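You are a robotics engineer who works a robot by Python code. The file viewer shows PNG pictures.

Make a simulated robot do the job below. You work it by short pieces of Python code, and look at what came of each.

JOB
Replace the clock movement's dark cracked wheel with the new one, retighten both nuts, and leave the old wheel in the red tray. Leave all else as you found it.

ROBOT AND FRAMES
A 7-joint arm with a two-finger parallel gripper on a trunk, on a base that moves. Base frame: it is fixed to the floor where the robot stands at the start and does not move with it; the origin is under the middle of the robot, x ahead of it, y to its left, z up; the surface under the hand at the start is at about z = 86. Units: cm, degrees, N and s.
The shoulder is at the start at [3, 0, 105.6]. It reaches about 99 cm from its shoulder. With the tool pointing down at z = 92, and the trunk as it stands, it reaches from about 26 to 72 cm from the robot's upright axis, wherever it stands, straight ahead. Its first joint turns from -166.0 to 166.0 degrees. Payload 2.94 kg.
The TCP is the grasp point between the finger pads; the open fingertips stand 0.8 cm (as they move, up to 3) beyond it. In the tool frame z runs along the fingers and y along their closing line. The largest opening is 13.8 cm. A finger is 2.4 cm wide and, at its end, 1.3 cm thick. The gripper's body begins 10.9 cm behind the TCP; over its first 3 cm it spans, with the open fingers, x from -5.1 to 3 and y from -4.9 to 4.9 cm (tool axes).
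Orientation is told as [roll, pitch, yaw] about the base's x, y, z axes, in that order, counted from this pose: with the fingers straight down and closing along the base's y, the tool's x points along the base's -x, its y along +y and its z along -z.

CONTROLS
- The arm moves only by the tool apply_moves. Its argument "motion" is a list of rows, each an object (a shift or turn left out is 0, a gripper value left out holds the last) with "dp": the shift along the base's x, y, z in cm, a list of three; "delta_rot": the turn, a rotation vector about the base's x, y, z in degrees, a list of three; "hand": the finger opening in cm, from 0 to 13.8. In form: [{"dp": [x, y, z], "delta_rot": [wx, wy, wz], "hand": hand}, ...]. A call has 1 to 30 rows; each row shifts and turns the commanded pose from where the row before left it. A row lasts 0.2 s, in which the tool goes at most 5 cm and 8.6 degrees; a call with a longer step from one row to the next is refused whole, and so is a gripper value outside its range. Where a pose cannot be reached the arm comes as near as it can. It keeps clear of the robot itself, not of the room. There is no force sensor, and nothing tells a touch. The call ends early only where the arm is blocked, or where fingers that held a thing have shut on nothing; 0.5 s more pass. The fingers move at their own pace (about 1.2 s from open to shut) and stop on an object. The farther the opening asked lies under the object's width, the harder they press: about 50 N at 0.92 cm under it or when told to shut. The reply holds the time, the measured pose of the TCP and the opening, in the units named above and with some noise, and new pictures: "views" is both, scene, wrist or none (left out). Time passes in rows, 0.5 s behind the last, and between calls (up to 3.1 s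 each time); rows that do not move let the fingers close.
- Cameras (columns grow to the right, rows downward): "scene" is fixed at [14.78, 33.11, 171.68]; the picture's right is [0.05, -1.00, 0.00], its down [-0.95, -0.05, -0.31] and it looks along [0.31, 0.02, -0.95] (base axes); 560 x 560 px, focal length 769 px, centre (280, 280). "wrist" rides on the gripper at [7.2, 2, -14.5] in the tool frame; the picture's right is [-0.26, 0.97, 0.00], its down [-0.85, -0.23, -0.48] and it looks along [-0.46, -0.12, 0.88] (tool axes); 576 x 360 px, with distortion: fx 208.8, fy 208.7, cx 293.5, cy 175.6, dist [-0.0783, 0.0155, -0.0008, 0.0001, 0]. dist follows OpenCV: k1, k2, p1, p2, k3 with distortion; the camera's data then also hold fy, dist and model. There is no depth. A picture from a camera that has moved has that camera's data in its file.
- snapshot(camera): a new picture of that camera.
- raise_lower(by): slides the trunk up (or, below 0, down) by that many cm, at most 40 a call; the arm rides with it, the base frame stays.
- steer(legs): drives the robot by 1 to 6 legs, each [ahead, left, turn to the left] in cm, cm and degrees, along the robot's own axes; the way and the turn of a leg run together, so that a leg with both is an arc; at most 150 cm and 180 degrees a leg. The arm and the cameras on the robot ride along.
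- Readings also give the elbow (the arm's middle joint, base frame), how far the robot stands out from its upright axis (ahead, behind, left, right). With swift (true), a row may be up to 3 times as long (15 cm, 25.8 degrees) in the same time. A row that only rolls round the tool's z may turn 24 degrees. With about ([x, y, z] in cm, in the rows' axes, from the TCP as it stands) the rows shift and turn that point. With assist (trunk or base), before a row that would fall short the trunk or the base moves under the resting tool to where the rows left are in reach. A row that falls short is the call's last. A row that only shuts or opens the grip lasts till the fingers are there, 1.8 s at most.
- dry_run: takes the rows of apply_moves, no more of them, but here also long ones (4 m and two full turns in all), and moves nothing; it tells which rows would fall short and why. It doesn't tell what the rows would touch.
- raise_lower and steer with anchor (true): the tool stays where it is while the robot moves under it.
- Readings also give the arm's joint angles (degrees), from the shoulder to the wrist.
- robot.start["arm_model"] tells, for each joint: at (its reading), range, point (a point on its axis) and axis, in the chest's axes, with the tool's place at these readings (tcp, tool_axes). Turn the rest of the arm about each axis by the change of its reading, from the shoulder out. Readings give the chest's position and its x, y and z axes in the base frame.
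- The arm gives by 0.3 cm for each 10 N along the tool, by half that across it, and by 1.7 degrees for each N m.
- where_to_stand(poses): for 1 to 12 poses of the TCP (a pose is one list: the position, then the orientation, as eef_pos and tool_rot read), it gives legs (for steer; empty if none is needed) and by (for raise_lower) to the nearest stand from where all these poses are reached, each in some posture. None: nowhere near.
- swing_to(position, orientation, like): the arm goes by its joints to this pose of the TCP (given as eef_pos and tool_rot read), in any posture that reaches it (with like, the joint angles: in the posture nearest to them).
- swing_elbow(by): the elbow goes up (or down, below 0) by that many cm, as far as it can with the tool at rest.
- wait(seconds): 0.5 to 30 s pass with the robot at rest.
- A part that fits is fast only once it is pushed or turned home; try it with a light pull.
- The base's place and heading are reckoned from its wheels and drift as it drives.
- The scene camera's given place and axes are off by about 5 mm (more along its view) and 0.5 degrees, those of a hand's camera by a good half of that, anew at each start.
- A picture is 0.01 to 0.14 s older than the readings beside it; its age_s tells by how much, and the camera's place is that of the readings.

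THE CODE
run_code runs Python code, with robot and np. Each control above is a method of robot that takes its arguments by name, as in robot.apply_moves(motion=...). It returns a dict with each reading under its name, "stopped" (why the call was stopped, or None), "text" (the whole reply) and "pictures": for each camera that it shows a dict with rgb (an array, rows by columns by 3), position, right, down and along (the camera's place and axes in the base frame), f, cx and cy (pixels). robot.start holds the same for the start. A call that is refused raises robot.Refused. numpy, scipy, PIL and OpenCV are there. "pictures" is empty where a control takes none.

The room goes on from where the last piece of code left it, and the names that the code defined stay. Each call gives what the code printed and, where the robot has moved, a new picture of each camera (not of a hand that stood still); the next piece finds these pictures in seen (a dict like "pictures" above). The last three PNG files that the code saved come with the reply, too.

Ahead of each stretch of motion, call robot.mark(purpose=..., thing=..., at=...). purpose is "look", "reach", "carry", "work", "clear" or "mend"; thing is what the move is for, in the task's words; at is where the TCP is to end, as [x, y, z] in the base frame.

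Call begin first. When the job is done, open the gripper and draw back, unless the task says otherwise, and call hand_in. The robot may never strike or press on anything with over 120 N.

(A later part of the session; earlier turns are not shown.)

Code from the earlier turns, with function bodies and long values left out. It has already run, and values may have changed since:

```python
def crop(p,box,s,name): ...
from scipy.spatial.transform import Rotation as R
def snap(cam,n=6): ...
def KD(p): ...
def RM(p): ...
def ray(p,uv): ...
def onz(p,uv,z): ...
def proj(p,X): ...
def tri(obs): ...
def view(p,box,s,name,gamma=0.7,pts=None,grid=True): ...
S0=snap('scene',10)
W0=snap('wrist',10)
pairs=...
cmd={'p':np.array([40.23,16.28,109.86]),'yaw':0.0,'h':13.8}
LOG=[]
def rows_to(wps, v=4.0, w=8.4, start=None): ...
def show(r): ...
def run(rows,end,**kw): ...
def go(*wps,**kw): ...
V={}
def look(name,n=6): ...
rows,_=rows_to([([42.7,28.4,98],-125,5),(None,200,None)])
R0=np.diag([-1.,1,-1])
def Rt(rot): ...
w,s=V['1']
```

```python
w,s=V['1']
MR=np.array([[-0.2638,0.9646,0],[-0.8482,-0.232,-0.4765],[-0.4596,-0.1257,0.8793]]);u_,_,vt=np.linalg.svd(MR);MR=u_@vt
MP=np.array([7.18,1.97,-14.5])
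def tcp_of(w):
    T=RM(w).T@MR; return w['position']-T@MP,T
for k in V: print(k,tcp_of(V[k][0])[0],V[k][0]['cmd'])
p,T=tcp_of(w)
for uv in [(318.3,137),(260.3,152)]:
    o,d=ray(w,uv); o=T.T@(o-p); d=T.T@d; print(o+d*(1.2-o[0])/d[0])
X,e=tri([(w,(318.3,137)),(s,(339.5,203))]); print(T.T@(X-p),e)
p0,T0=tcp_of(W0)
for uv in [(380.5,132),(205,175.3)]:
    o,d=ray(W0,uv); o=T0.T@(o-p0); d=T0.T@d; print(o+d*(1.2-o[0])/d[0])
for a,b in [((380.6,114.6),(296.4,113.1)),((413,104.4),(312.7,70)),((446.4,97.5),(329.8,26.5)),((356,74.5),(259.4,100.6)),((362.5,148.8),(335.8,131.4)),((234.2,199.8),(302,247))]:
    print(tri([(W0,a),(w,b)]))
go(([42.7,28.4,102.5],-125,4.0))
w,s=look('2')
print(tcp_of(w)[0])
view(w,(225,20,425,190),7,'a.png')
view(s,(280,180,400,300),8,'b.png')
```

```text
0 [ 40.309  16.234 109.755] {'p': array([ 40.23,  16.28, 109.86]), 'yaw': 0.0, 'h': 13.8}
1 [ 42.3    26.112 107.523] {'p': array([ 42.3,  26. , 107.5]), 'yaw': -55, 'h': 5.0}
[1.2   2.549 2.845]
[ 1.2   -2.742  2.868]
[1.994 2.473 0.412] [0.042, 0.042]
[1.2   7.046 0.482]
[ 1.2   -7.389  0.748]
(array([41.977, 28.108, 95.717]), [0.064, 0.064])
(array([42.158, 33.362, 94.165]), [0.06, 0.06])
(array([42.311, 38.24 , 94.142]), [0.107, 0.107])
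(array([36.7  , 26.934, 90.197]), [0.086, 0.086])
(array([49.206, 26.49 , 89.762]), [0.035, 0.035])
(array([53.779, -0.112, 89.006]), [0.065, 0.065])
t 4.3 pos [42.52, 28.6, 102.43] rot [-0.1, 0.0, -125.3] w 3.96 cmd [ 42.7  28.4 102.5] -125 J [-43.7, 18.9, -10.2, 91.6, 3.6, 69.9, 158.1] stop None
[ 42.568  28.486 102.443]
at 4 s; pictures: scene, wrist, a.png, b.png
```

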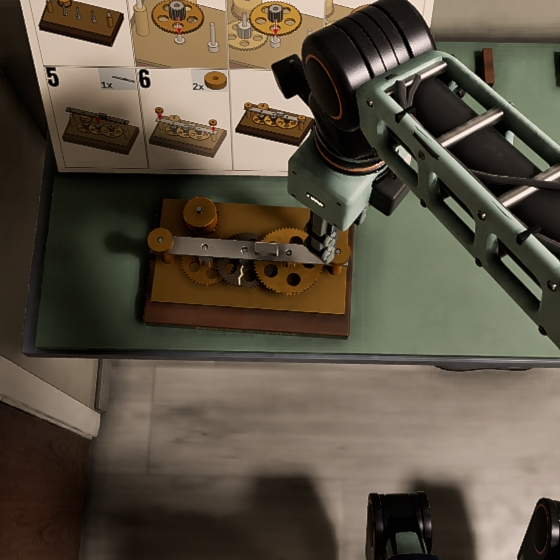

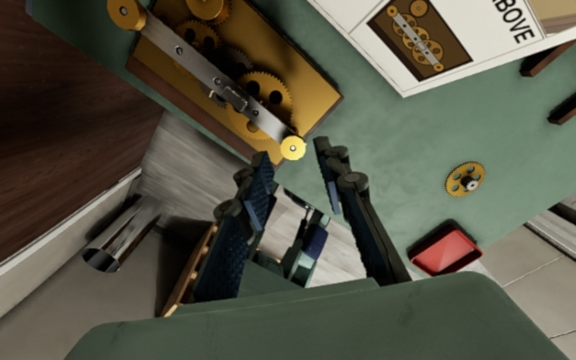

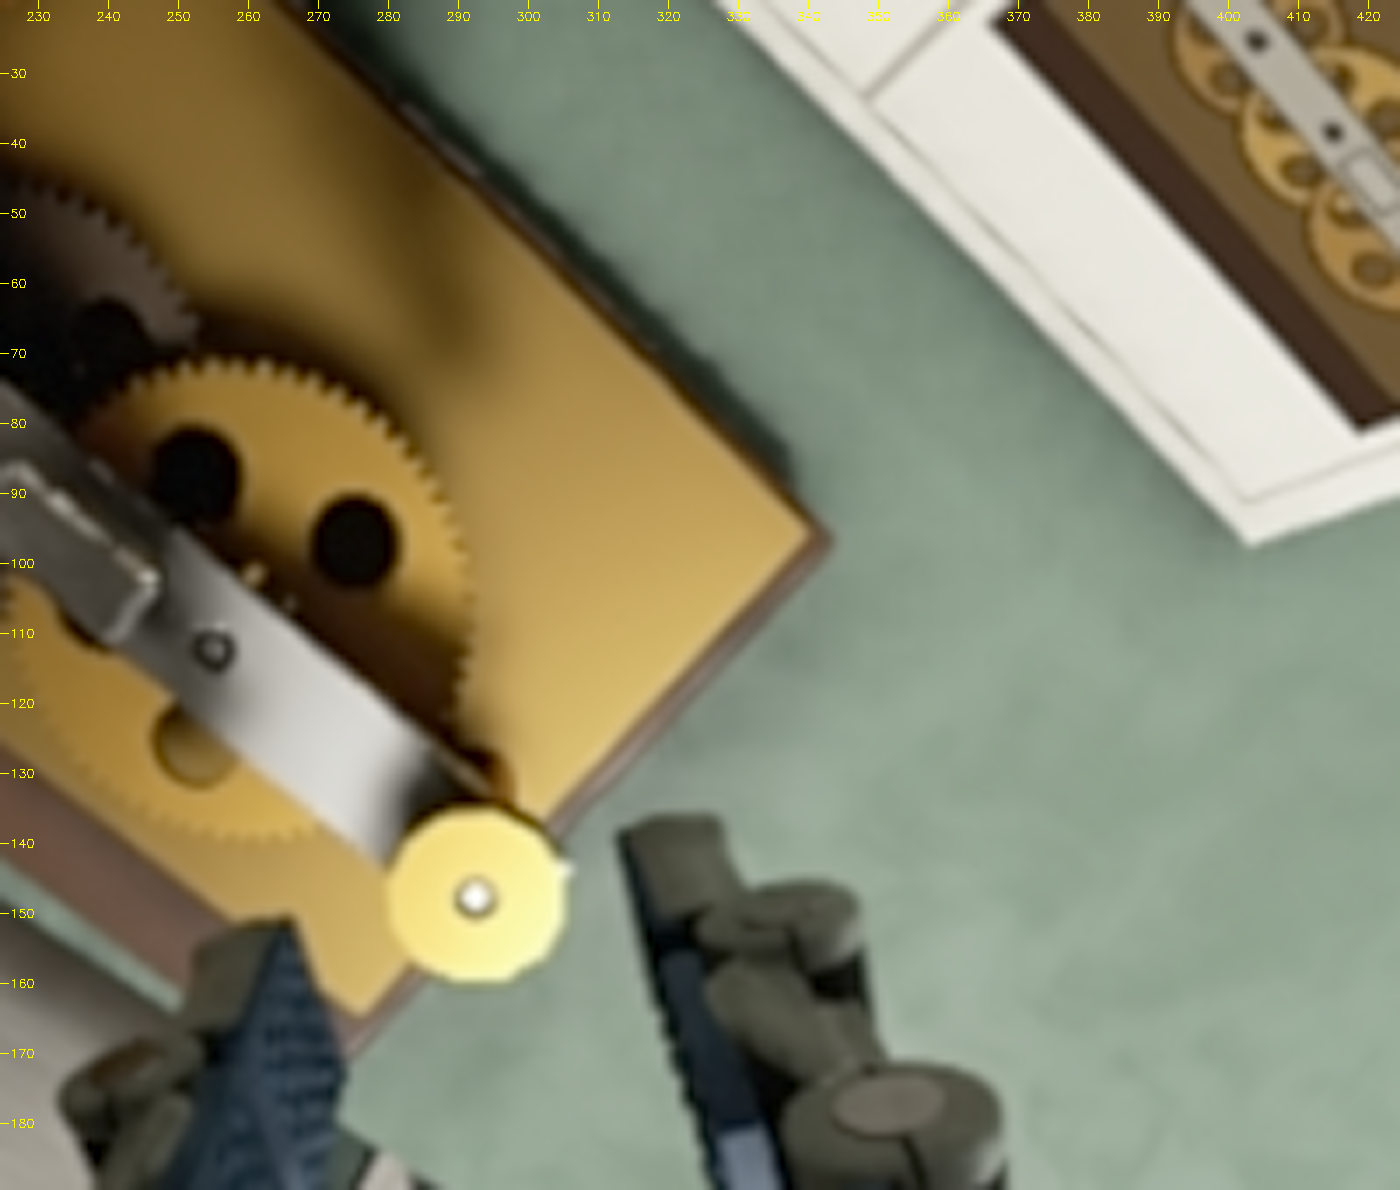

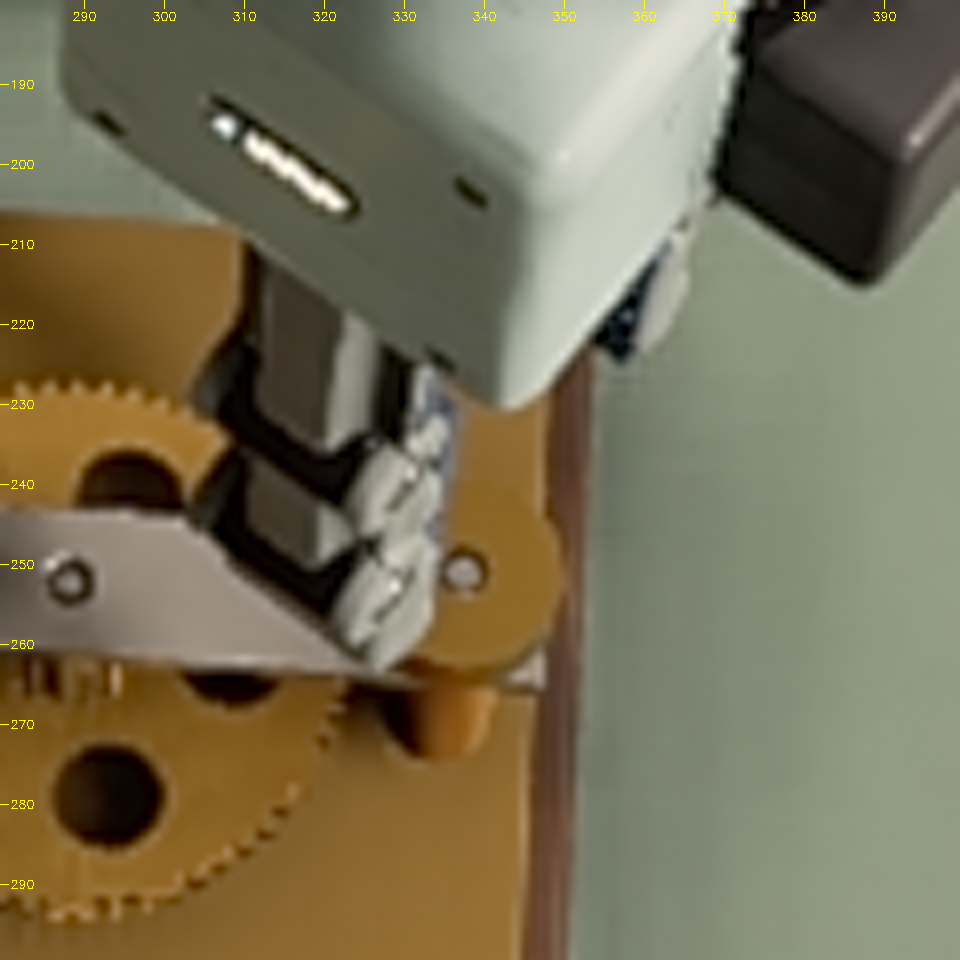

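```python
w,s=V['2']
view(w,(95,0,285,140),7,'a.png',0.55)
view(w,(390,20,576,210),6,'b.png')
view(w,(395,205,505,290),8,'c.png')
print(LOG[-1][1]['text'])
```

```text
clock: 4.3
eef_pos: [42.52, 28.6, 102.43]
tool_rot: [-0.1, 0.0, -125.3]
width: 3.96
joint angles: [-43.7, 18.9, -10.2, 91.6, 3.6, 69.9, 158.1]
elbow: [14.08, 9.78, 138.63]
joints allow a turn about the tool's z of: [20.0, -360.0]
trunk travel left (down, up): [-27.6, 17.8]
robot x, y, heading: [0.21, -0.12, 0.1]
stands out: [50.7, 28.3, 35.3, 28.3]
chest position: [0.03, 0.07, 105.51]
chest axes: [[1.0, 0.0, 0.0], [0.0, 1.0, 0.0], [0.0, 0.0, 1.0]]
at 4 s; pictures: a.png, b.png, c.png
```

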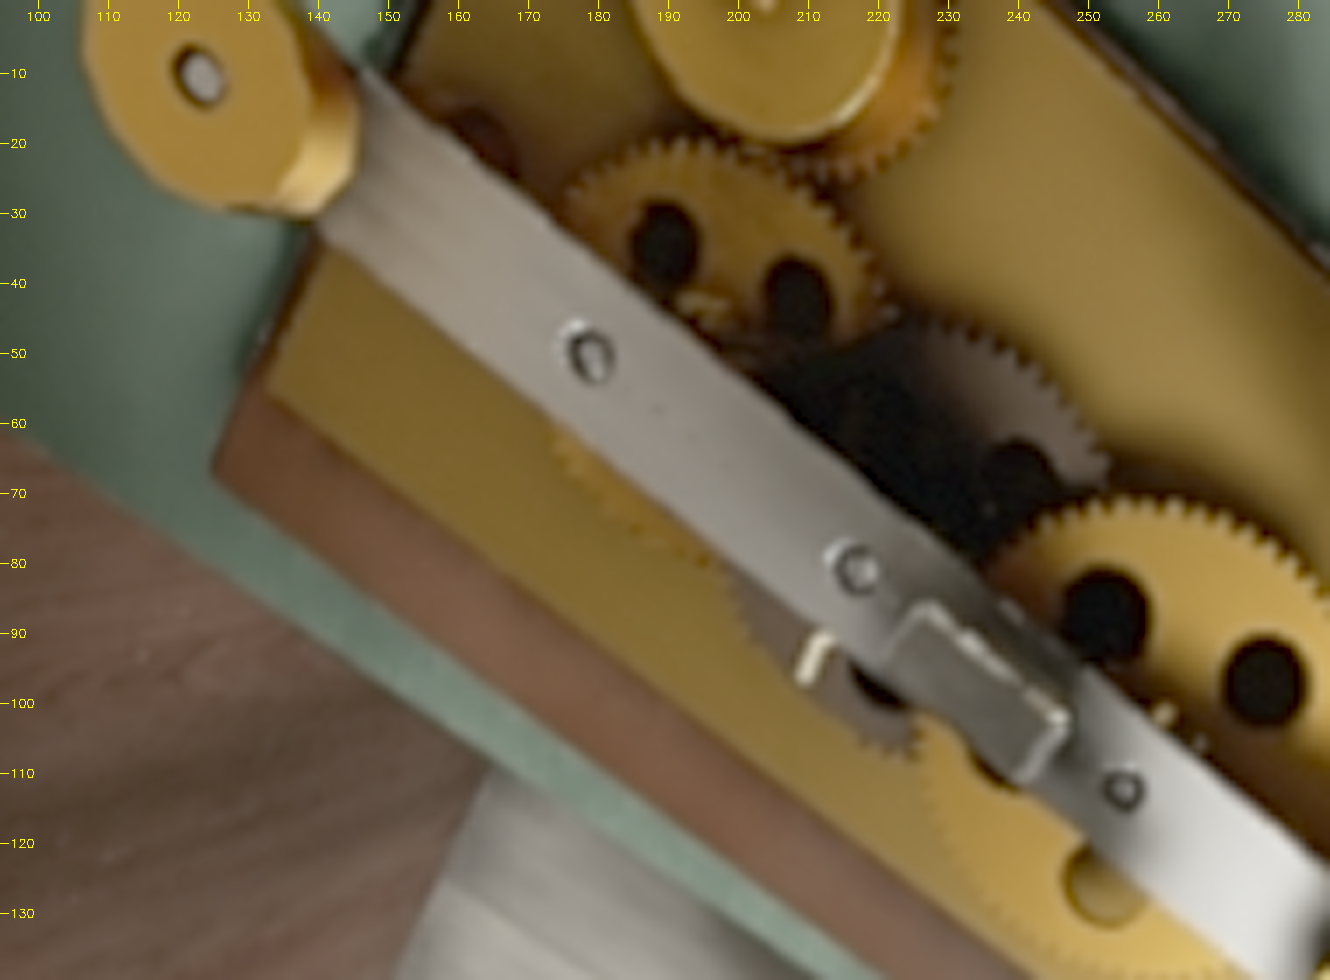

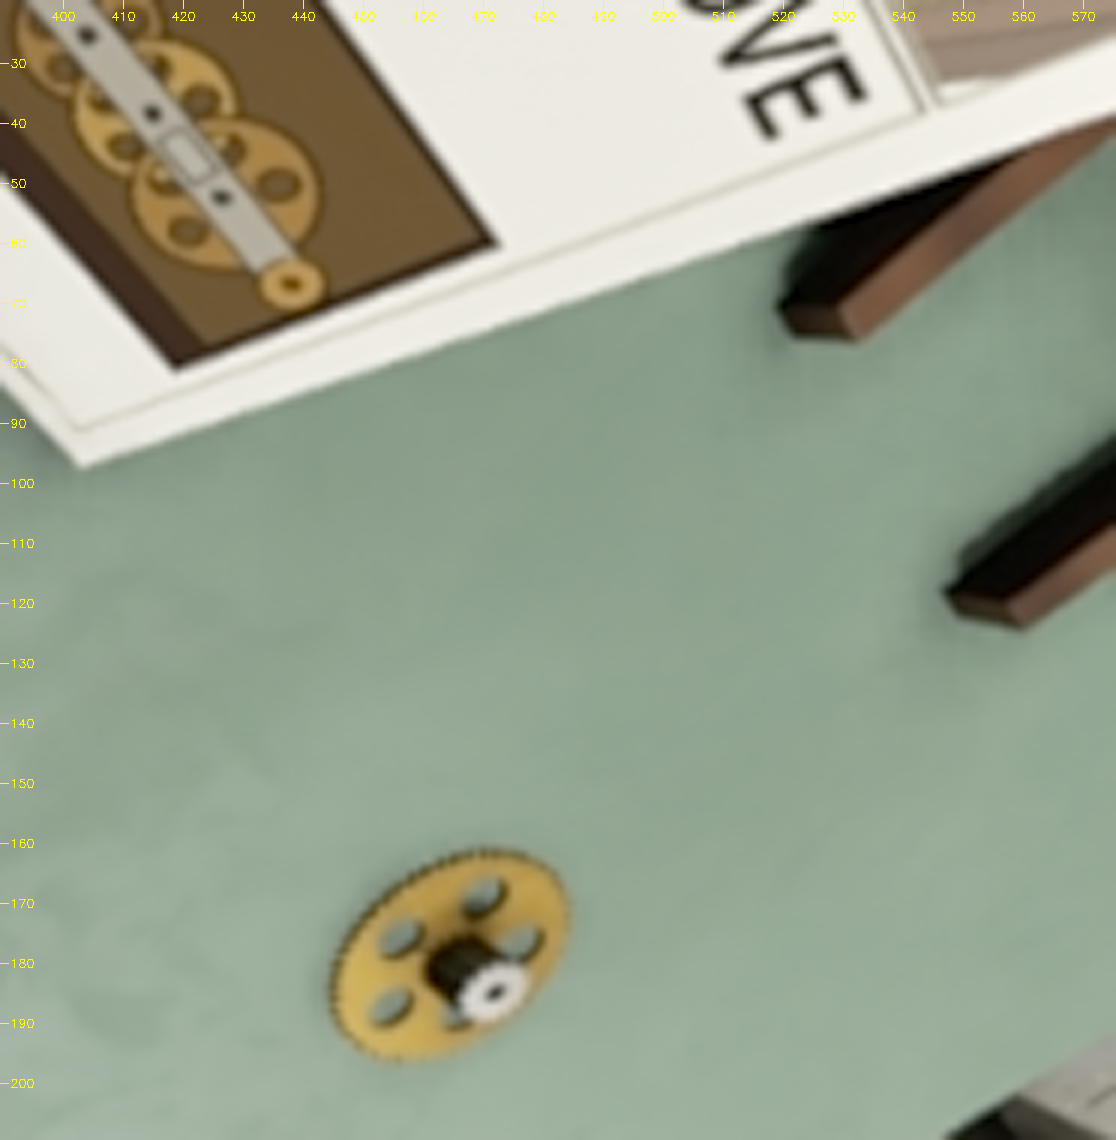

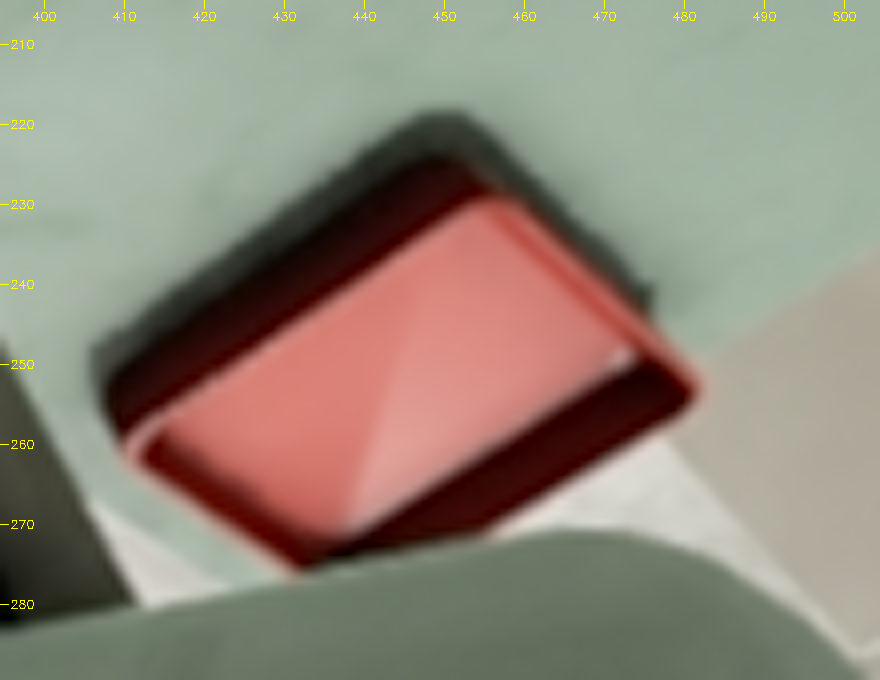

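```python
view(s,(380,30,560,190),7,'a.png')
view(W0,(315,150,435,260),8,'b.png',1)
view(V['1'][0],(345,30,465,230),6,'c.png',1)
```

```text
at 4 s; pictures: a.png, b.png, c.png
```

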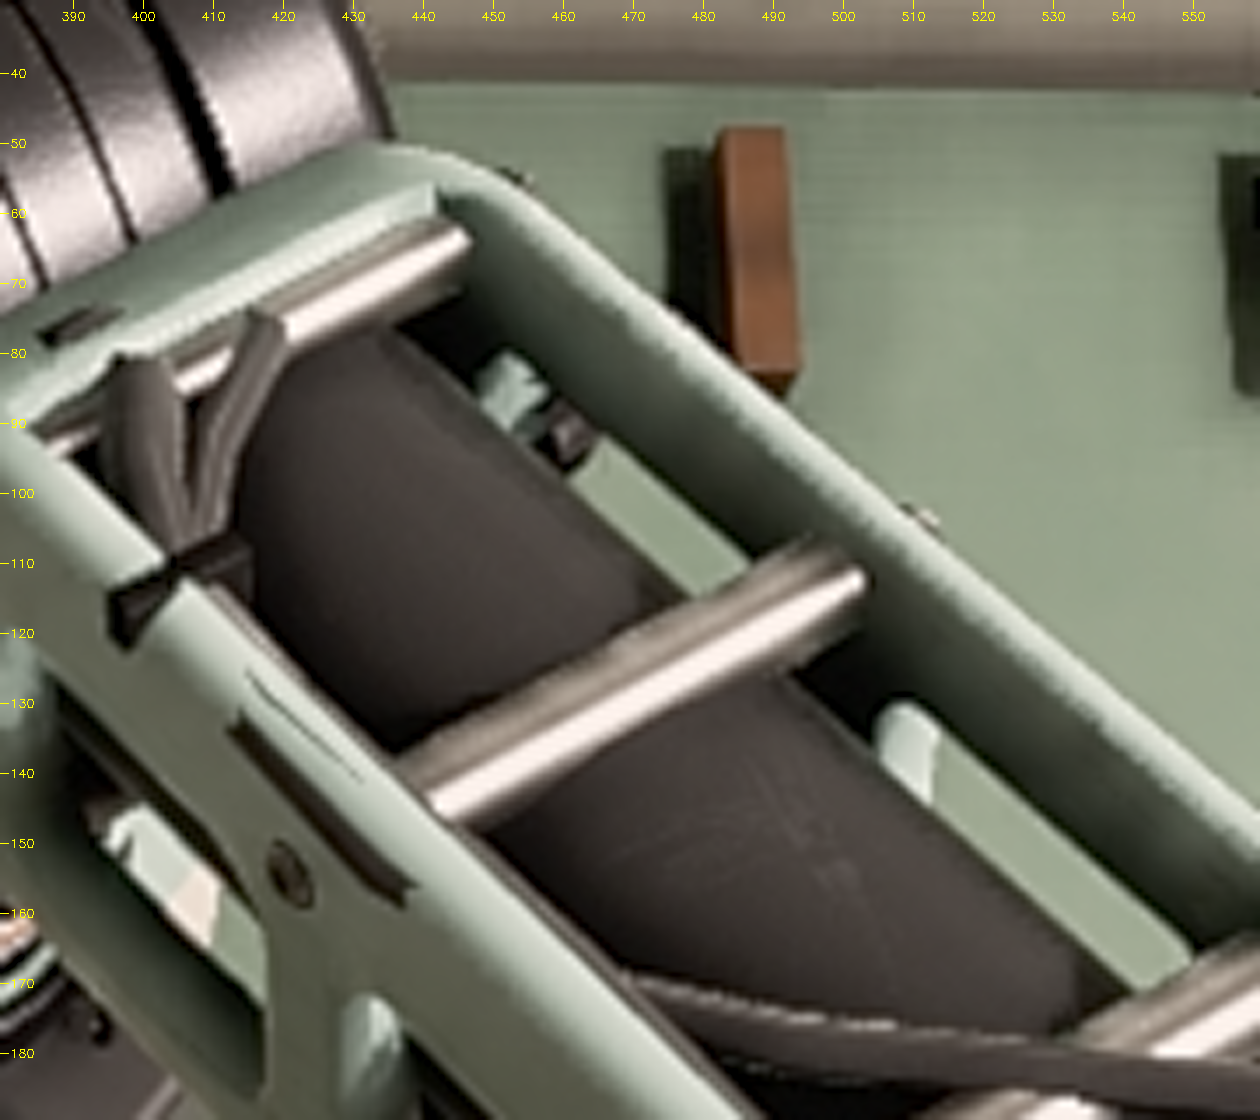

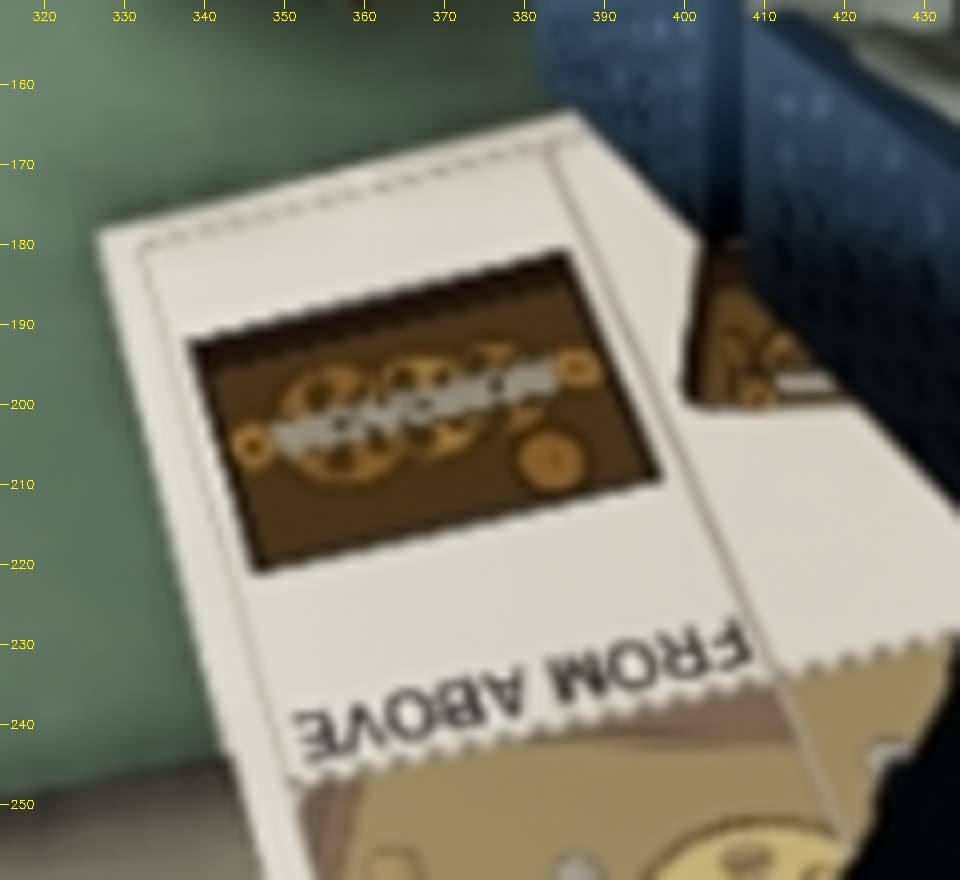

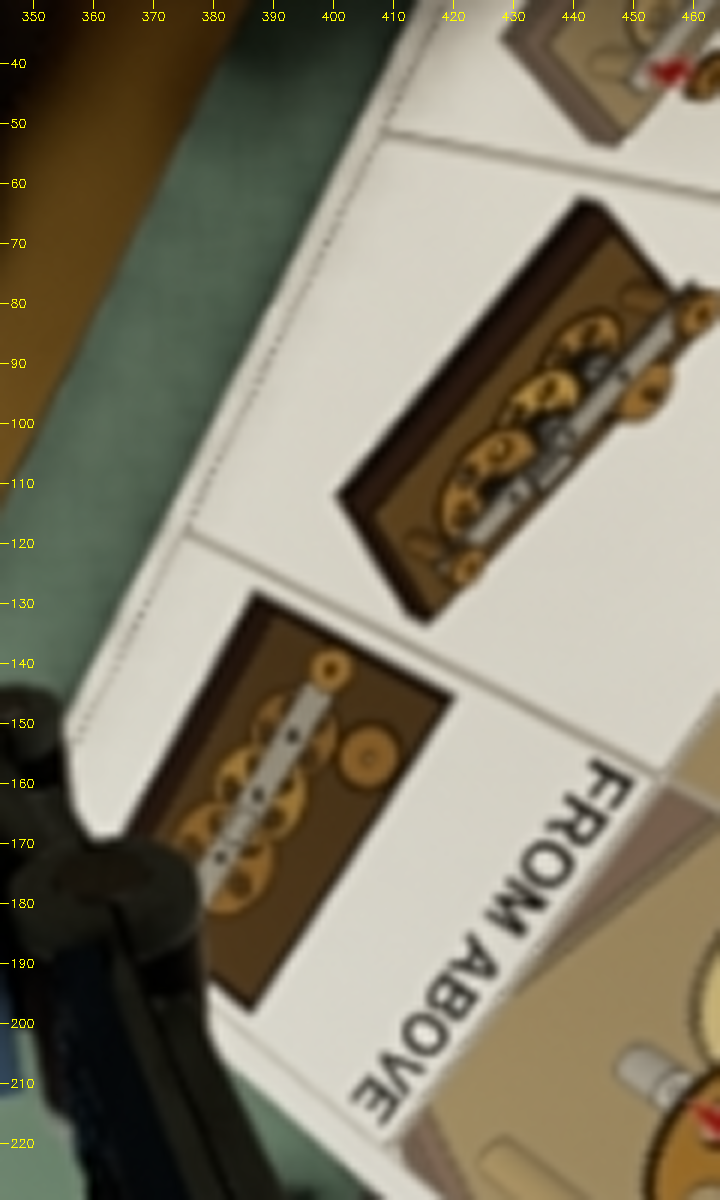

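```python
from scipy.optimize import least_squares
OBS={
'studL':{'S':(159.6,239.2),'0':(518.7,85.1),'2':(123.4,10.3)},
'studR':{'S':(337.5,251),'0':(380.6,114.6),'1':(296.4,113.1),'2':(292.4,147.7)},
'a1':{'S':(204.3,246.6),'0':(476.8,91),'2':(178.8,50.4)},
'a2':{'S':(244.2,249.2),'0':(446.4,97.5),'1':(329.8,26.5),'2':(216.8,80.8)},
'a3':{'S':(288.3,252),'0':(413,104.4),'1':(312.7,70),'2':(255,112.3)},
'plate_nl':{'S':(150,300.7),'0':(499,42.2),'2':(132.2,55.5)},
'plate_nr':{'S':(344.3,313.5),'0':(355.6,74.5),'1':(259.4,100.6),'2':(276,164.8)},
'plate_fr':{'S':(348.7,210.5),'1':(335.8,131.4),'2':(340.8,95.8)},
'h1':{'S':(293.2,279),'0':(400.2,87.8),'1':(293.4,67.8),'2':(252.5,126)},
'h2':{'S':(270.4,270.2),'0':(417.3,90.2),'1':(307.3,49.8)},
'new':{'0':(234.2,199.8),'1':(302,247),'2':(472,184.8)},
'sheet_r':{'0':(326.4,178.4),'2':(403.2,97.6)},
'pic_nr':{'S':(399.2,153),'0':(337.9,191.9),'2':(418.7,81.6)},
'pic_fr':{'S':(405.2,108.5),'0':(346.4,221.4),'1':(386,198.7),'2':(473.2,60.4)},
'pic_nl':{'0':(385.4,180.6),'1':(386.8,127.7),'2':(365.6,23.3)},
'pic_nut':{'S':(395.3,131.5),'0':(346.1,205.2),'2':(438,66.9)},
'rest2_nr':{'S':(493.8,82.6),'0':(292.3,239),'2':(533,76.3)},
'rest1_nr':{'0':(253,246.3),'1':(354.8,262.8),'2':(560,124.5)},
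}
def camw(w,m,dv=np.zeros(6)):
    p,T=tcp_of(w); T=R.from_rotvec(np.radians(dv[3:])).as_matrix()@T; p=p+dv[:3]
    Rm=MR@R.from_rotvec(np.radians(m[3:])).as_matrix().T@T.T
    q=dict(w); q['position']=p+T@(MP+m[:3]); q['right'],q['down'],q['along']=Rm; q['tcp']=p; q['T']=T; return q
def cams(s,m):
    Rm=RM(s)@R.from_rotvec(np.radians(m[3:])).as_matrix().T
    q=dict(s); q['position']=s['position']+m[:3]; q['right'],q['down'],q['along']=Rm; return q
FING=[(4.97,(318.3,137),(260.3,152)),(3.96,(312.6,138.4),(266.1,150.6))]
def BA(sig_p=0.06,sig_r=0.1,verbose=True):
    vs=sorted({v for o in OBS.values() for v in o if v!='S'}); names=list(OBS)
    X0=[tri([((S0 if v=='S' else V[v][0]),uv) for v,uv in OBS[n].items()])[0] for n in names]
    x0=np.r_[np.zeros(12+6*len(vs)),np.ravel(X0),1.2,2.9]
    def f(x,det=False):
        C={v:camw(V[v][0],x[:6],x[12+6*i:18+6*i]) for i,v in enumerate(vs)}; C['S']=cams(S0,x[6:12])
        X=dict(zip(names,x[12+6*len(vs):-2].reshape(-1,3))); r=[];E={}
        for v in C:
            ns=[n for n in names if v in OBS[n]]
            e=proj(C[v],[X[n] for n in ns])-np.array([OBS[n][v] for n in ns]); r+=list(e.ravel()/0.35)
            for n,ee in zip(ns,e): E[n,v]=ee
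        c=C[vs[0]]
        for wd,a,b in FING:
            e=proj(c,[c['tcp']+c['T']@[x[-2],sg*(wd/2+.12),x[-1]] for sg in(1,-1)])-[a,b]; r+=list(e.mean(0)/0.4)
        r+=[(x[-2]-1.2)/.1,(x[-1]-2.95)/.15]
        r+=list(x[:3]/.2)+list(x[3:6]/.3)+list(x[6:9]/.6)+list(x[9:12]/.5)
        for i in range(len(vs)): r+=list(x[12+6*i:15+6*i]/sig_p)+list(x[15+6*i:18+6*i]/sig_r)
        r+=[(X['studL'][2]-X['studR'][2])/.03,(X['a1'][2]-X['a2'][2])/.03,(X['a3'][2]-X['a2'][2])/.03,(X['plate_nl'][2]-X['plate_nr'][2])/.03,(X['plate_fr'][2]-X['plate_nr'][2])/.03]
        return (C,X,E) if det else np.array(r)
    so=least_squares(f,x0,loss='soft_l1',f_scale=1.5); C,X,E=f(so.x,True)
    sd=np.sqrt(np.diag(np.linalg.inv(so.jac.T@so.jac)))
    if verbose:
        print('mount',so.x[:6],sd[:6]);print('scene',so.x[6:12],'fing',so.x[-2:],sd[-2:])
        for i,v in enumerate(vs): print(v,so.x[12+6*i:18+6*i],C[v]['tcp'])
        for j,n in enumerate(names): print(n,X[n],sd[12+6*len(vs)+3*j:][:3],{v:round(float(np.hypot(*E[n,v])),2) for v in OBS[n]})
    return so.x[:6],so.x[6:12],C,X
MW,MS,C,X=BA()
```

```text
mount [-0.102  0.056  0.152 -0.002 -0.213 -0.187] [0.098 0.054 0.195 0.094 0.145 0.257]
scene [-0.57  -0.107  0.313 -0.074  0.027 -0.394] fing [1.066 2.89 ] [0.105 0.149]
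0 [-0.007  0.032  0.05   0.03   0.016  0.042] [ 40.302  16.266 109.805]
1 [ 0.032 -0.021 -0.012 -0.04  -0.048 -0.004] [ 42.332  26.091 107.511]
2 [-0.019 -0.009 -0.038  0.042  0.027 -0.021] [ 42.55   28.478 102.406]
studL [42.602 46.893 96.034] [0.113 0.163 0.267] {'S': 0.22, '0': 0.1, '2': 0.14}
studR [42.09  28.085 96.036] [0.053 0.062 0.267] {'S': 0.13, '0': 0.11, '1': 0.16, '2': 0.05}
a1 [42.454 42.276 94.656] [0.095 0.134 0.274] {'S': 0.12, '0': 0.1, '2': 0.14}
a2 [42.361 37.991 94.647] [0.078 0.108 0.273] {'S': 0.06, '0': 0.3, '1': 0.16, '2': 0.13}
a3 [42.238 33.244 94.645] [0.064 0.083 0.274] {'S': 0.23, '0': 0.43, '1': 0.26, '2': 0.29}
plate_nl [37.427 48.302 90.322] [0.126 0.177 0.295] {'S': 0.09, '0': 0.08, '2': 0.13}
plate_nr [36.913 26.848 90.324] [0.07  0.071 0.295] {'S': 0.2, '0': 0.32, '1': 0.17, '2': 0.12}
plate_fr [49.249 26.503 90.321] [0.068 0.069 0.296] {'S': 0.56, '1': 0.33, '2': 0.26}
h1 [40.042 32.602 92.198] [0.067 0.083 0.289] {'S': 0.03, '0': 0.17, '1': 0.19, '2': 0.14}
h2 [40.977 35.149 92.116] [0.077 0.097 0.301] {'S': 0.11, '0': 0.26, '1': 0.21}
new [53.872  0.262 89.439] [0.153 0.206 0.338] {'0': 0.08, '1': 0.09, '2': 0.07}
sheet_r [54.692 19.351 87.974] [0.105 0.095 0.339] {'0': 0.22, '2': 0.13}
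pic_nr [56.387 20.843 91.027] [0.11  0.084 0.311] {'S': 0.32, '0': 0.34, '2': 0.09}
pic_fr [59.306 20.921 96.155] [0.125 0.093 0.278] {'S': 0.05, '0': 0.2, '1': 0.18, '2': 0.18}
pic_nl [56.096 29.868 91.115] [0.11  0.088 0.319] {'0': 0.19, '1': 0.24, '2': 0.12}
pic_nut [57.832 21.657 93.523] [0.116 0.087 0.295] {'S': 0.09, '0': 0.07, '2': 0.08}
rest2_nr [67.708  8.809 88.964] [0.206 0.165 0.333] {'S': 0.08, '0': 0.85, '2': 0.14}
rest1_nr [67.803 -0.933 89.13 ] [0.243 0.249 0.35 ] {'0': 0.1, '1': 0.09, '2': 0.08}
at 4 s; pictures: none, as the robot has not moved
```

```python
c=C['1'];cs=C['S']
def tool(c,X): return c['T'].T@(np.array(X)-c['tcp'])
Xf,e=tri([(c,(318.3,137)),(cs,(339.3,203.2))]); print(tool(c,Xf),e)
Xf,e=tri([(c,(260.3,152)),(cs,(369.5,246))]); print(tool(c,Xf),e)
for uv in [(339.3,203.2),(360,191)]:
    o,d=ray(cs,uv); o=tool(c,o); d=c['T'].T@d; print('plane',o+d*(2.49-o[1])/d[1],d)
Xf,e=tri([(C['0'],(380.5,132)),(cs,(402.5,234.5))]); print(tool(C['0'],Xf),e)
# new wheel holes
h0=[(232.5,187.4),(243.2,190.7),(244,199.8),(226.6,194.5)]; h1=[(302.2,234.5),(310.3,239.2),(293.6,238.8)]; h2=[(456.3,175.7),(470.2,169),(476.6,176.6),(454.6,187.2)]
print(tri([(C['0'],h0[1]),(C['1'],h1[0]),(C['2'],h2[0])]))
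print(tri([(C['0'],h0[2]),(C['1'],h1[1]),(C['2'],h2[1])]))
print(tri([(C['0'],h0[0]),(C['1'],h1[2]),(C['2'],h2[3])]))
def circ(c,r,z,n=36): 
    a=np.linspace(0,2*np.pi,n,endpoint=False); return np.c_[c[0]+r*np.cos(a),c[1]+r*np.sin(a),np.full(n,z)]
pts=np.r_[circ(X['studL'],1.3,96.04),circ(X['studL'],1.3,94.65),circ(X['studR'],1.3,96.04),circ(X['studR'],1.3,94.65)]
view(C['0'],(360,60,540,135),8,'a.png',pts=pts)
view(C['2'],(95,0,165,50),12,'b.png',pts=pts)
pts=[[X[k][0],X[k][1],z] for k in('rest1_nr','rest2_nr') for z in (89,88,87,86)]
view(C['2'],(500,50,576,135),10,'c.png',pts=pts)
```

```text
[1.167 2.61  2.786] [0.062, 0.062]
[ 1.256 -2.552  2.58 ] [0.087, 0.087]
plane [1.332 2.49  2.46 ] [-0.282  0.295  0.913]
plane [-1.044  2.49   2.504] [-0.311  0.292  0.904]
[1.211 7.059 0.453] [0.081, 0.081]
(array([53.278,  2.074, 87.607]), [0.004, 0.042, 0.044])
(array([55.508,  1.369, 87.624]), [0.027, 0.029, 0.056])
(array([51.909,  0.244, 87.668]), [0.006, 0.033, 0.031])
at 4 s; pictures: a.png, b.png, c.png
```

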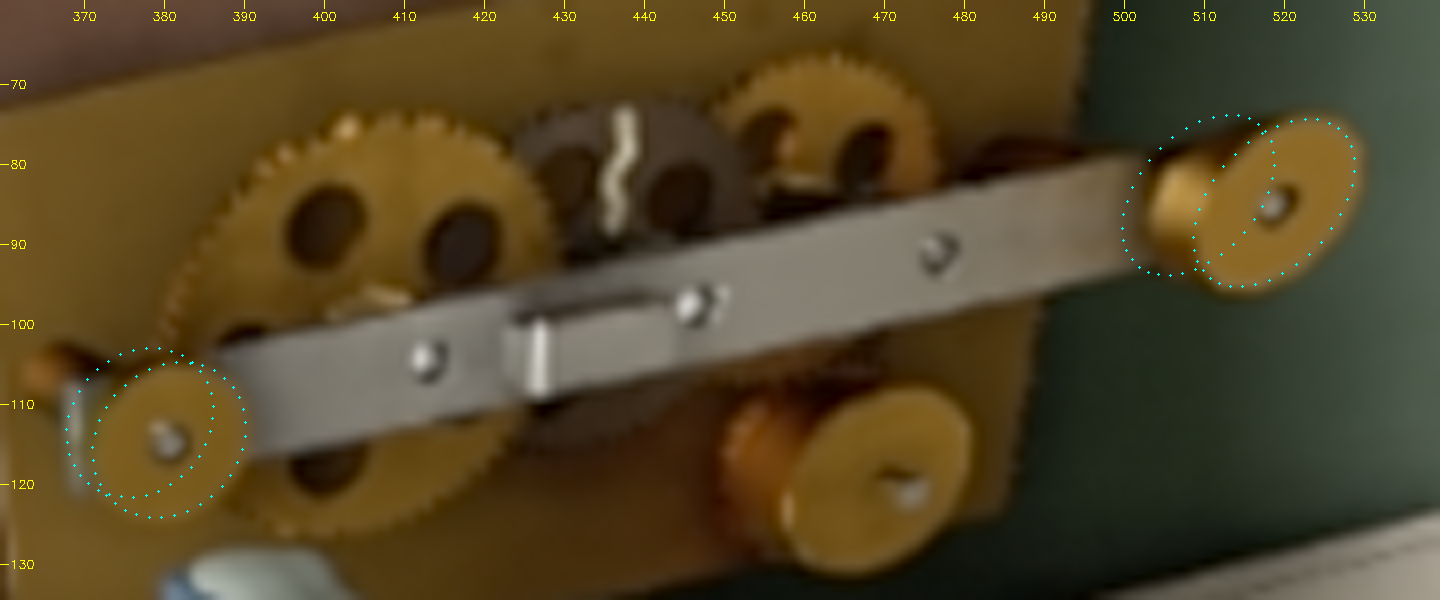

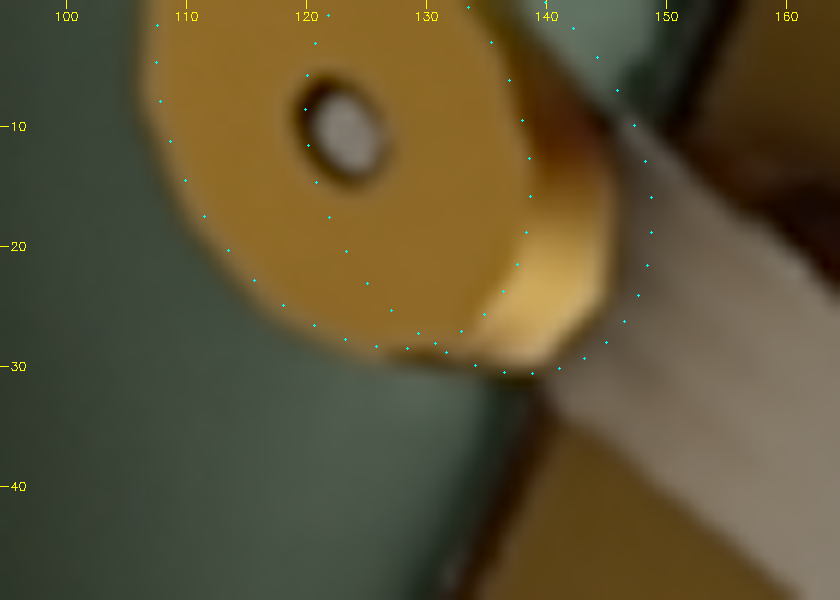

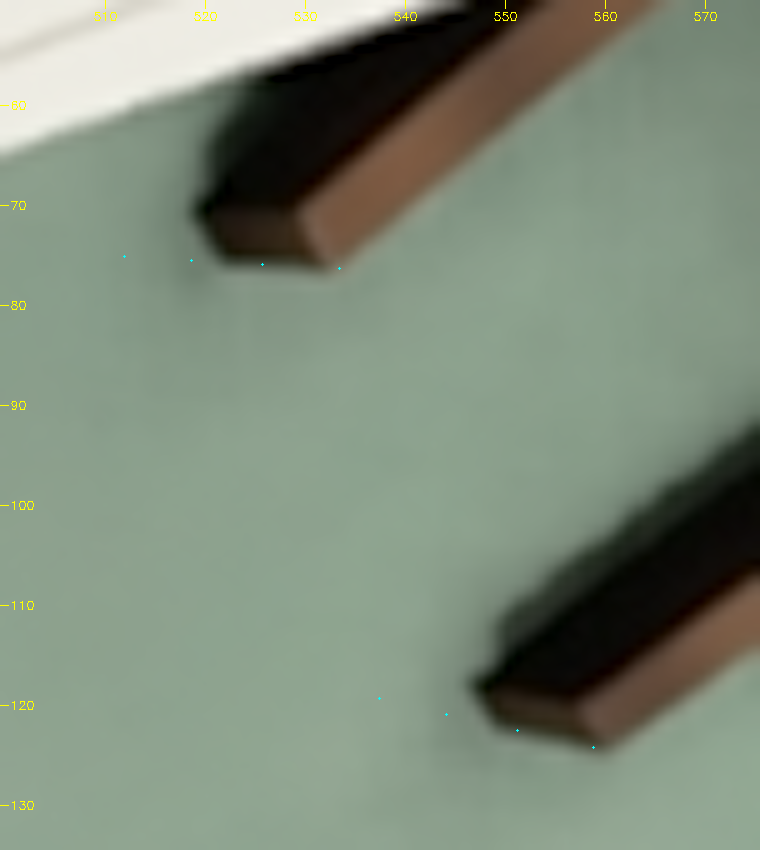

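```python
def cw(name): return camw(V[name][0],MW)
CS=cams(S0,MS)
def csn(name): return cams(V[name][1],MS)
ax=(X['studL']-X['studR']);ax[2]=0;Lst=np.linalg.norm(ax);ax/=Lst;nx=np.array([ax[1],-ax[0],0]);print(Lst,np.degrees(np.arctan2(-ax[0],ax[1])))
go(([42.18,28.02,99.8],-125,4.0),([42.18,28.02,98.05],-125,4.0,1.0))
w,s=look('3');c=cw('3');print(c['tcp'])
view(c,(235,105,355,215),9,'a.png',pts=np.r_[circ(X['studR'],1.35,96.04),[X['studR']]])
pts=[X['studR']*[1,1,0]+ax*t+nx*sg+[0,0,94.7] for t in np.arange(0,19,.5) for sg in(-1,1)]
view(C['0'],(360,60,540,135),8,'b.png',pts=pts)
view(c,(95,0,305,170),6,'c.png',pts=pts)
```

```text
18.814889958423276 -1.5595241794499248
t 5.3 pos [42.03, 27.98, 98.19] rot [-0.1, -0.1, -125.2] w 3.96 cmd [42.18 28.02 98.05] -125 J [-43.6, 20.1, -10.1, 97.3, 4.0, 63.1, 157.5] stop None
[42.23  28.129 98.102]
at 5 s; pictures: scene, wrist, a.png, b.png, c.png
```

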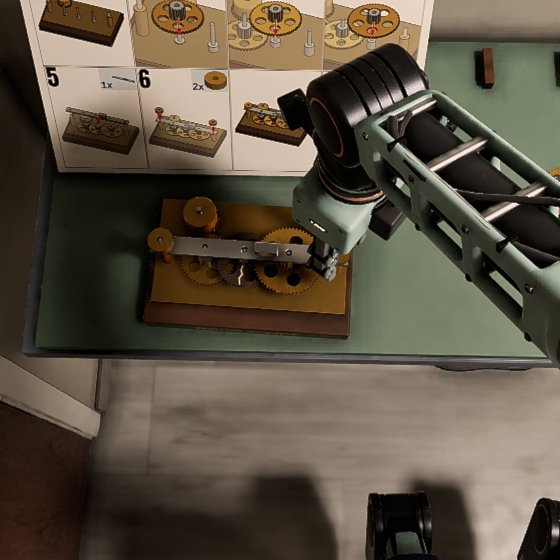

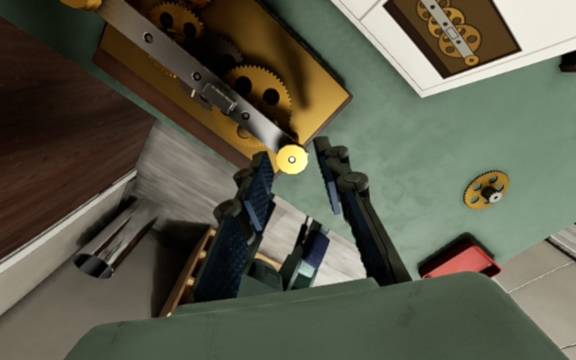

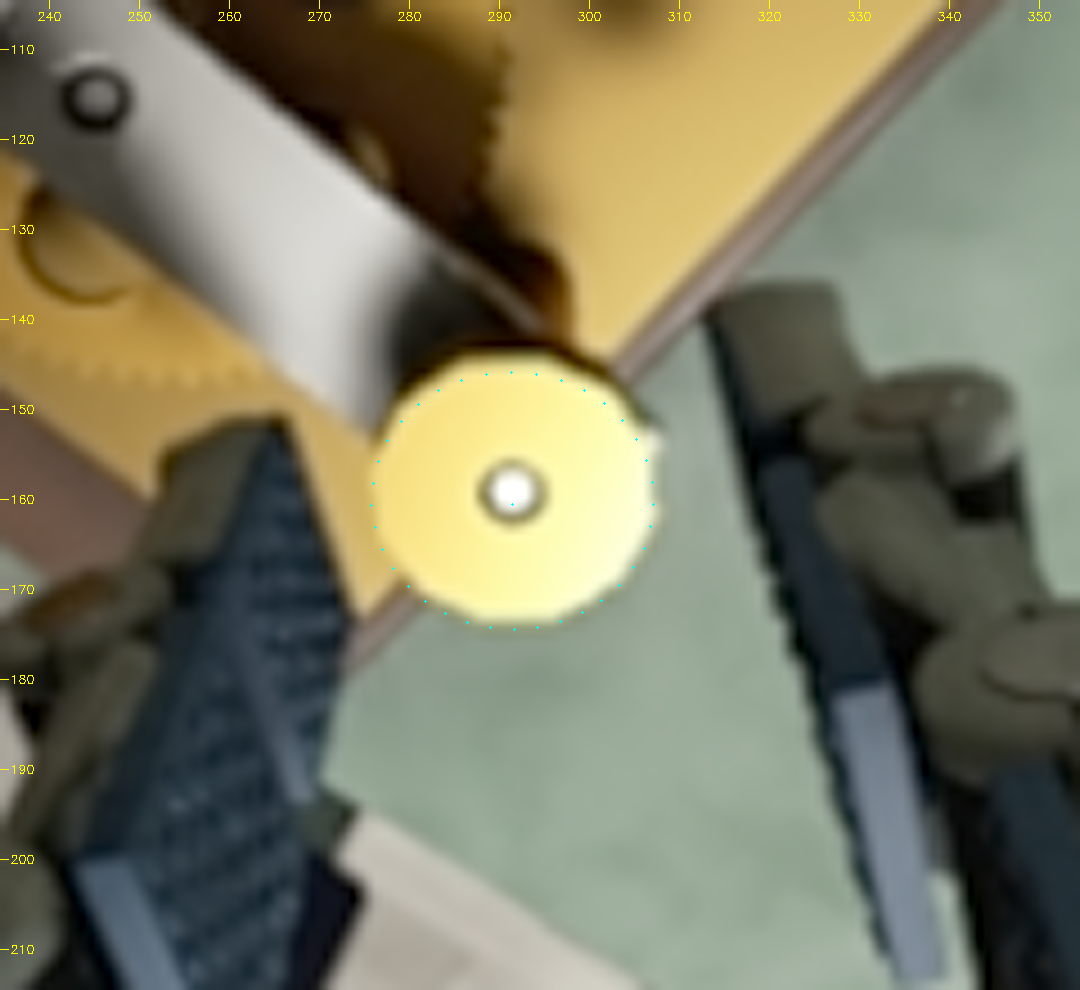

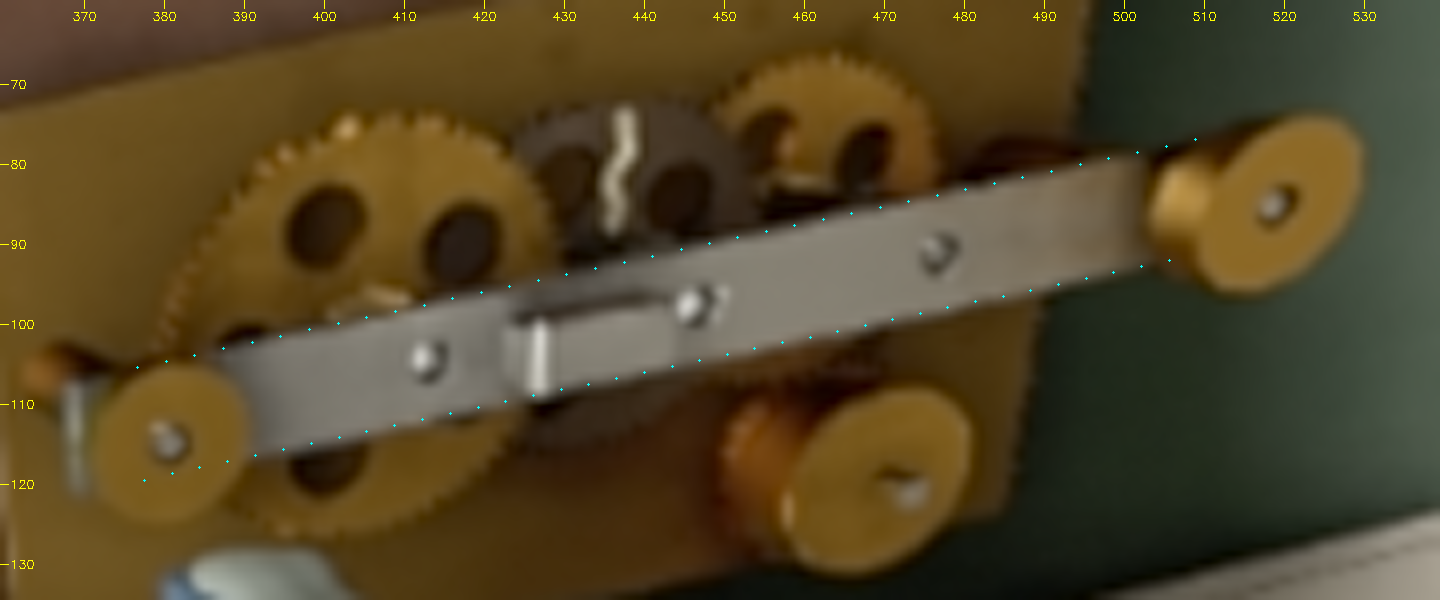

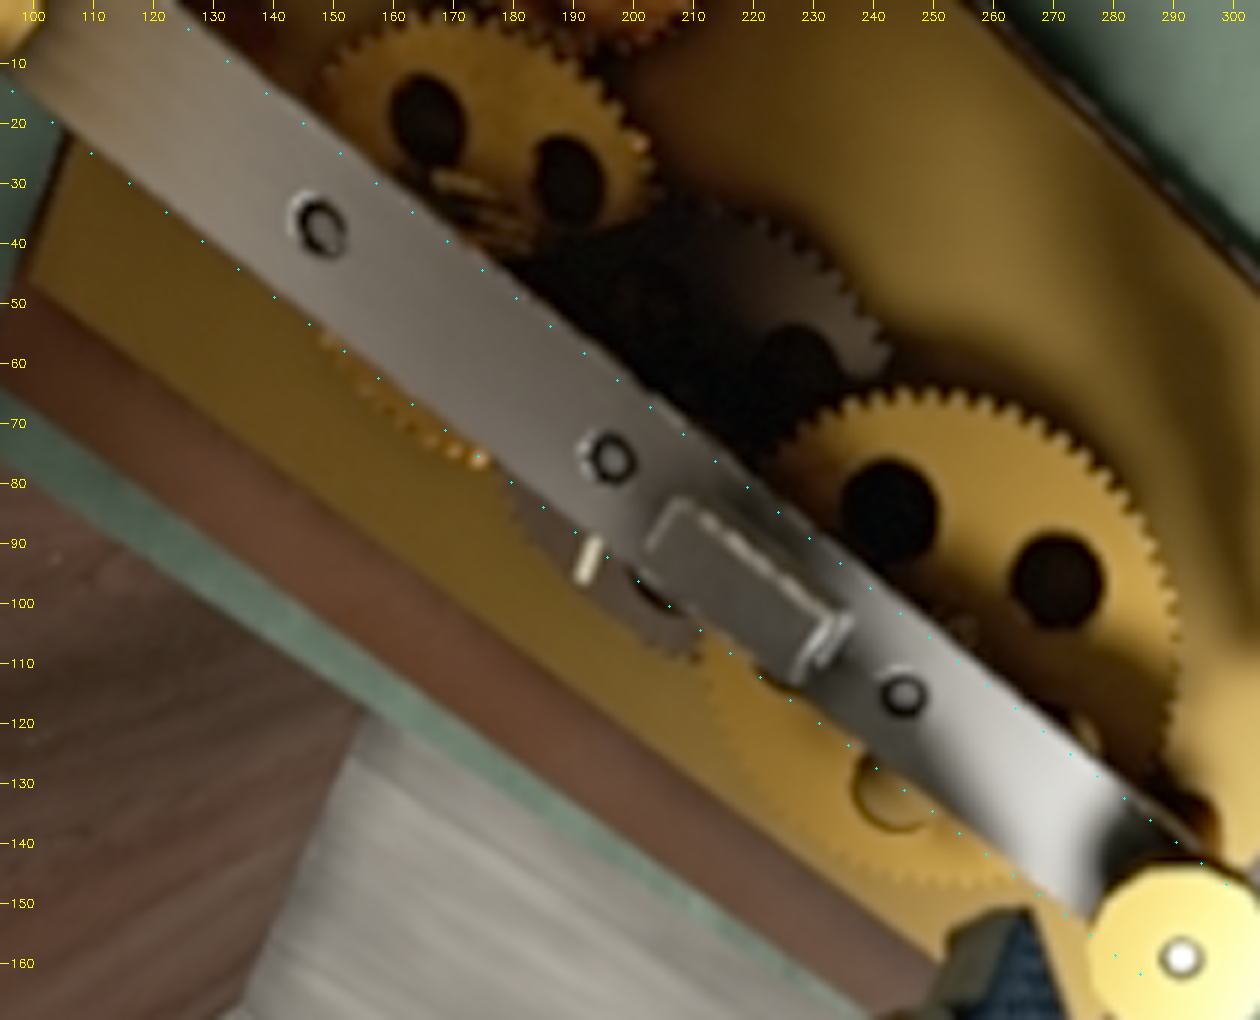

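```python
def tcp_of(w):
    T=RM(w).T@MR; p=w['position']-T@MP
    T=R.from_matrix([T,Rt(w['r']['tool_rot'])]).mean().as_matrix()
    return (p+np.array(w['r']['eef_pos']))/2,T
for n,uv in {'studR':(291.4,159.2),'a1':(148.2,37.5),'a2':(196.6,75.9),'a3':(245.2,115.4),'h1':(244,130.7),'plate_nl':(98,45.5)}.items(): OBS[n]['3']=uv
MW,MS,C,X=BA(0.05,0.08)
print(tool(C['3'],X['studR']))
c=C['3']; print(proj(c,[c['tcp']+c['T']@[0,0,z] for z in (1,2,3)]))
```

```text
mount [-0.155  0.052  0.139 -0.041 -0.22  -0.174] [0.092 0.051 0.192 0.08  0.133 0.248]
scene [-0.526 -0.189  0.216  0.005  0.    -0.449] fing [1.007 2.89 ] [0.105 0.148]
0 [0.    0.026 0.016 0.017 0.012 0.004] [ 40.27   16.288 109.824]
1 [ 0.019 -0.002  0.01  -0.021 -0.035 -0.013] [ 42.294  26.124 107.512]
2 [ 0.009 -0.017  0.005  0.057  0.004 -0.03 ] [ 42.553  28.526 102.442]
3 [-0.025 -0.004 -0.036 -0.028  0.013  0.05 ] [42.105 28.051 98.11 ]
studL [42.621 46.847 96.162] [0.105 0.138 0.247] {'S': 0.18, '0': 0.12, '2': 0.16}
studR [42.086 28.091 96.166] [0.042 0.049 0.246] {'S': 0.15, '0': 0.1, '1': 0.12, '2': 0.16, '3': 0.23}
a1 [42.468 42.237 94.783] [0.086 0.116 0.251] {'S': 0.15, '0': 0.14, '2': 0.17, '3': 0.18}
a2 [42.374 37.981 94.778] [0.069 0.092 0.251] {'S': 0.11, '0': 0.38, '1': 0.17, '2': 0.07, '3': 0.22}
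a3 [42.236 33.243 94.778] [0.054 0.069 0.251] {'S': 0.24, '0': 0.46, '1': 0.33, '2': 0.28, '3': 0.18}
plate_nl [37.474 48.287 90.449] [0.115 0.152 0.269] {'S': 0.06, '0': 0.06, '2': 0.38, '3': 0.33}
plate_nr [36.931 26.872 90.45 ] [0.057 0.062 0.269] {'S': 0.2, '0': 0.28, '1': 0.13, '2': 0.13}
plate_fr [49.23  26.516 90.448] [0.057 0.058 0.27 ] {'S': 0.54, '1': 0.33, '2': 0.25}
h1 [40.066 32.602 92.286] [0.056 0.069 0.263] {'S': 0.07, '0': 0.06, '1': 0.2, '2': 0.3, '3': 0.31}
h2 [40.991 35.143 92.242] [0.069 0.083 0.279] {'S': 0.09, '0': 0.25, '1': 0.18}
new [53.811  0.354 89.574] [0.139 0.177 0.304] {'0': 0.05, '1': 0.06, '2': 0.06}
sheet_r [54.65  19.378 88.113] [0.091 0.085 0.308] {'0': 0.2, '2': 0.12}
pic_nr [56.34  20.864 91.157] [0.095 0.075 0.285] {'S': 0.33, '0': 0.31, '2': 0.11}
pic_fr [59.252 20.934 96.265] [0.109 0.084 0.259] {'S': 0.05, '0': 0.17, '1': 0.21, '2': 0.16}
pic_nl [56.059 29.863 91.246] [0.096 0.076 0.293] {'0': 0.22, '1': 0.24, '2': 0.11}
pic_nut [57.781 21.672 93.646] [0.101 0.078 0.272] {'S': 0.1, '0': 0.1, '2': 0.11}
rest2_nr [67.606  8.862 89.116] [0.179 0.15  0.3  ] {'S': 0.11, '0': 0.85, '2': 0.13}
rest1_nr [67.692 -0.844 89.281] [0.215 0.223 0.314] {'0': 0.12, '1': 0.12, '2': 0.1}
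[ 0.024 -0.034  1.944]
[[291.715 163.903]
 [291.783 158.879]
 [291.845 154.329]]
at 5 s; pictures: none, as the robot has not moved
```

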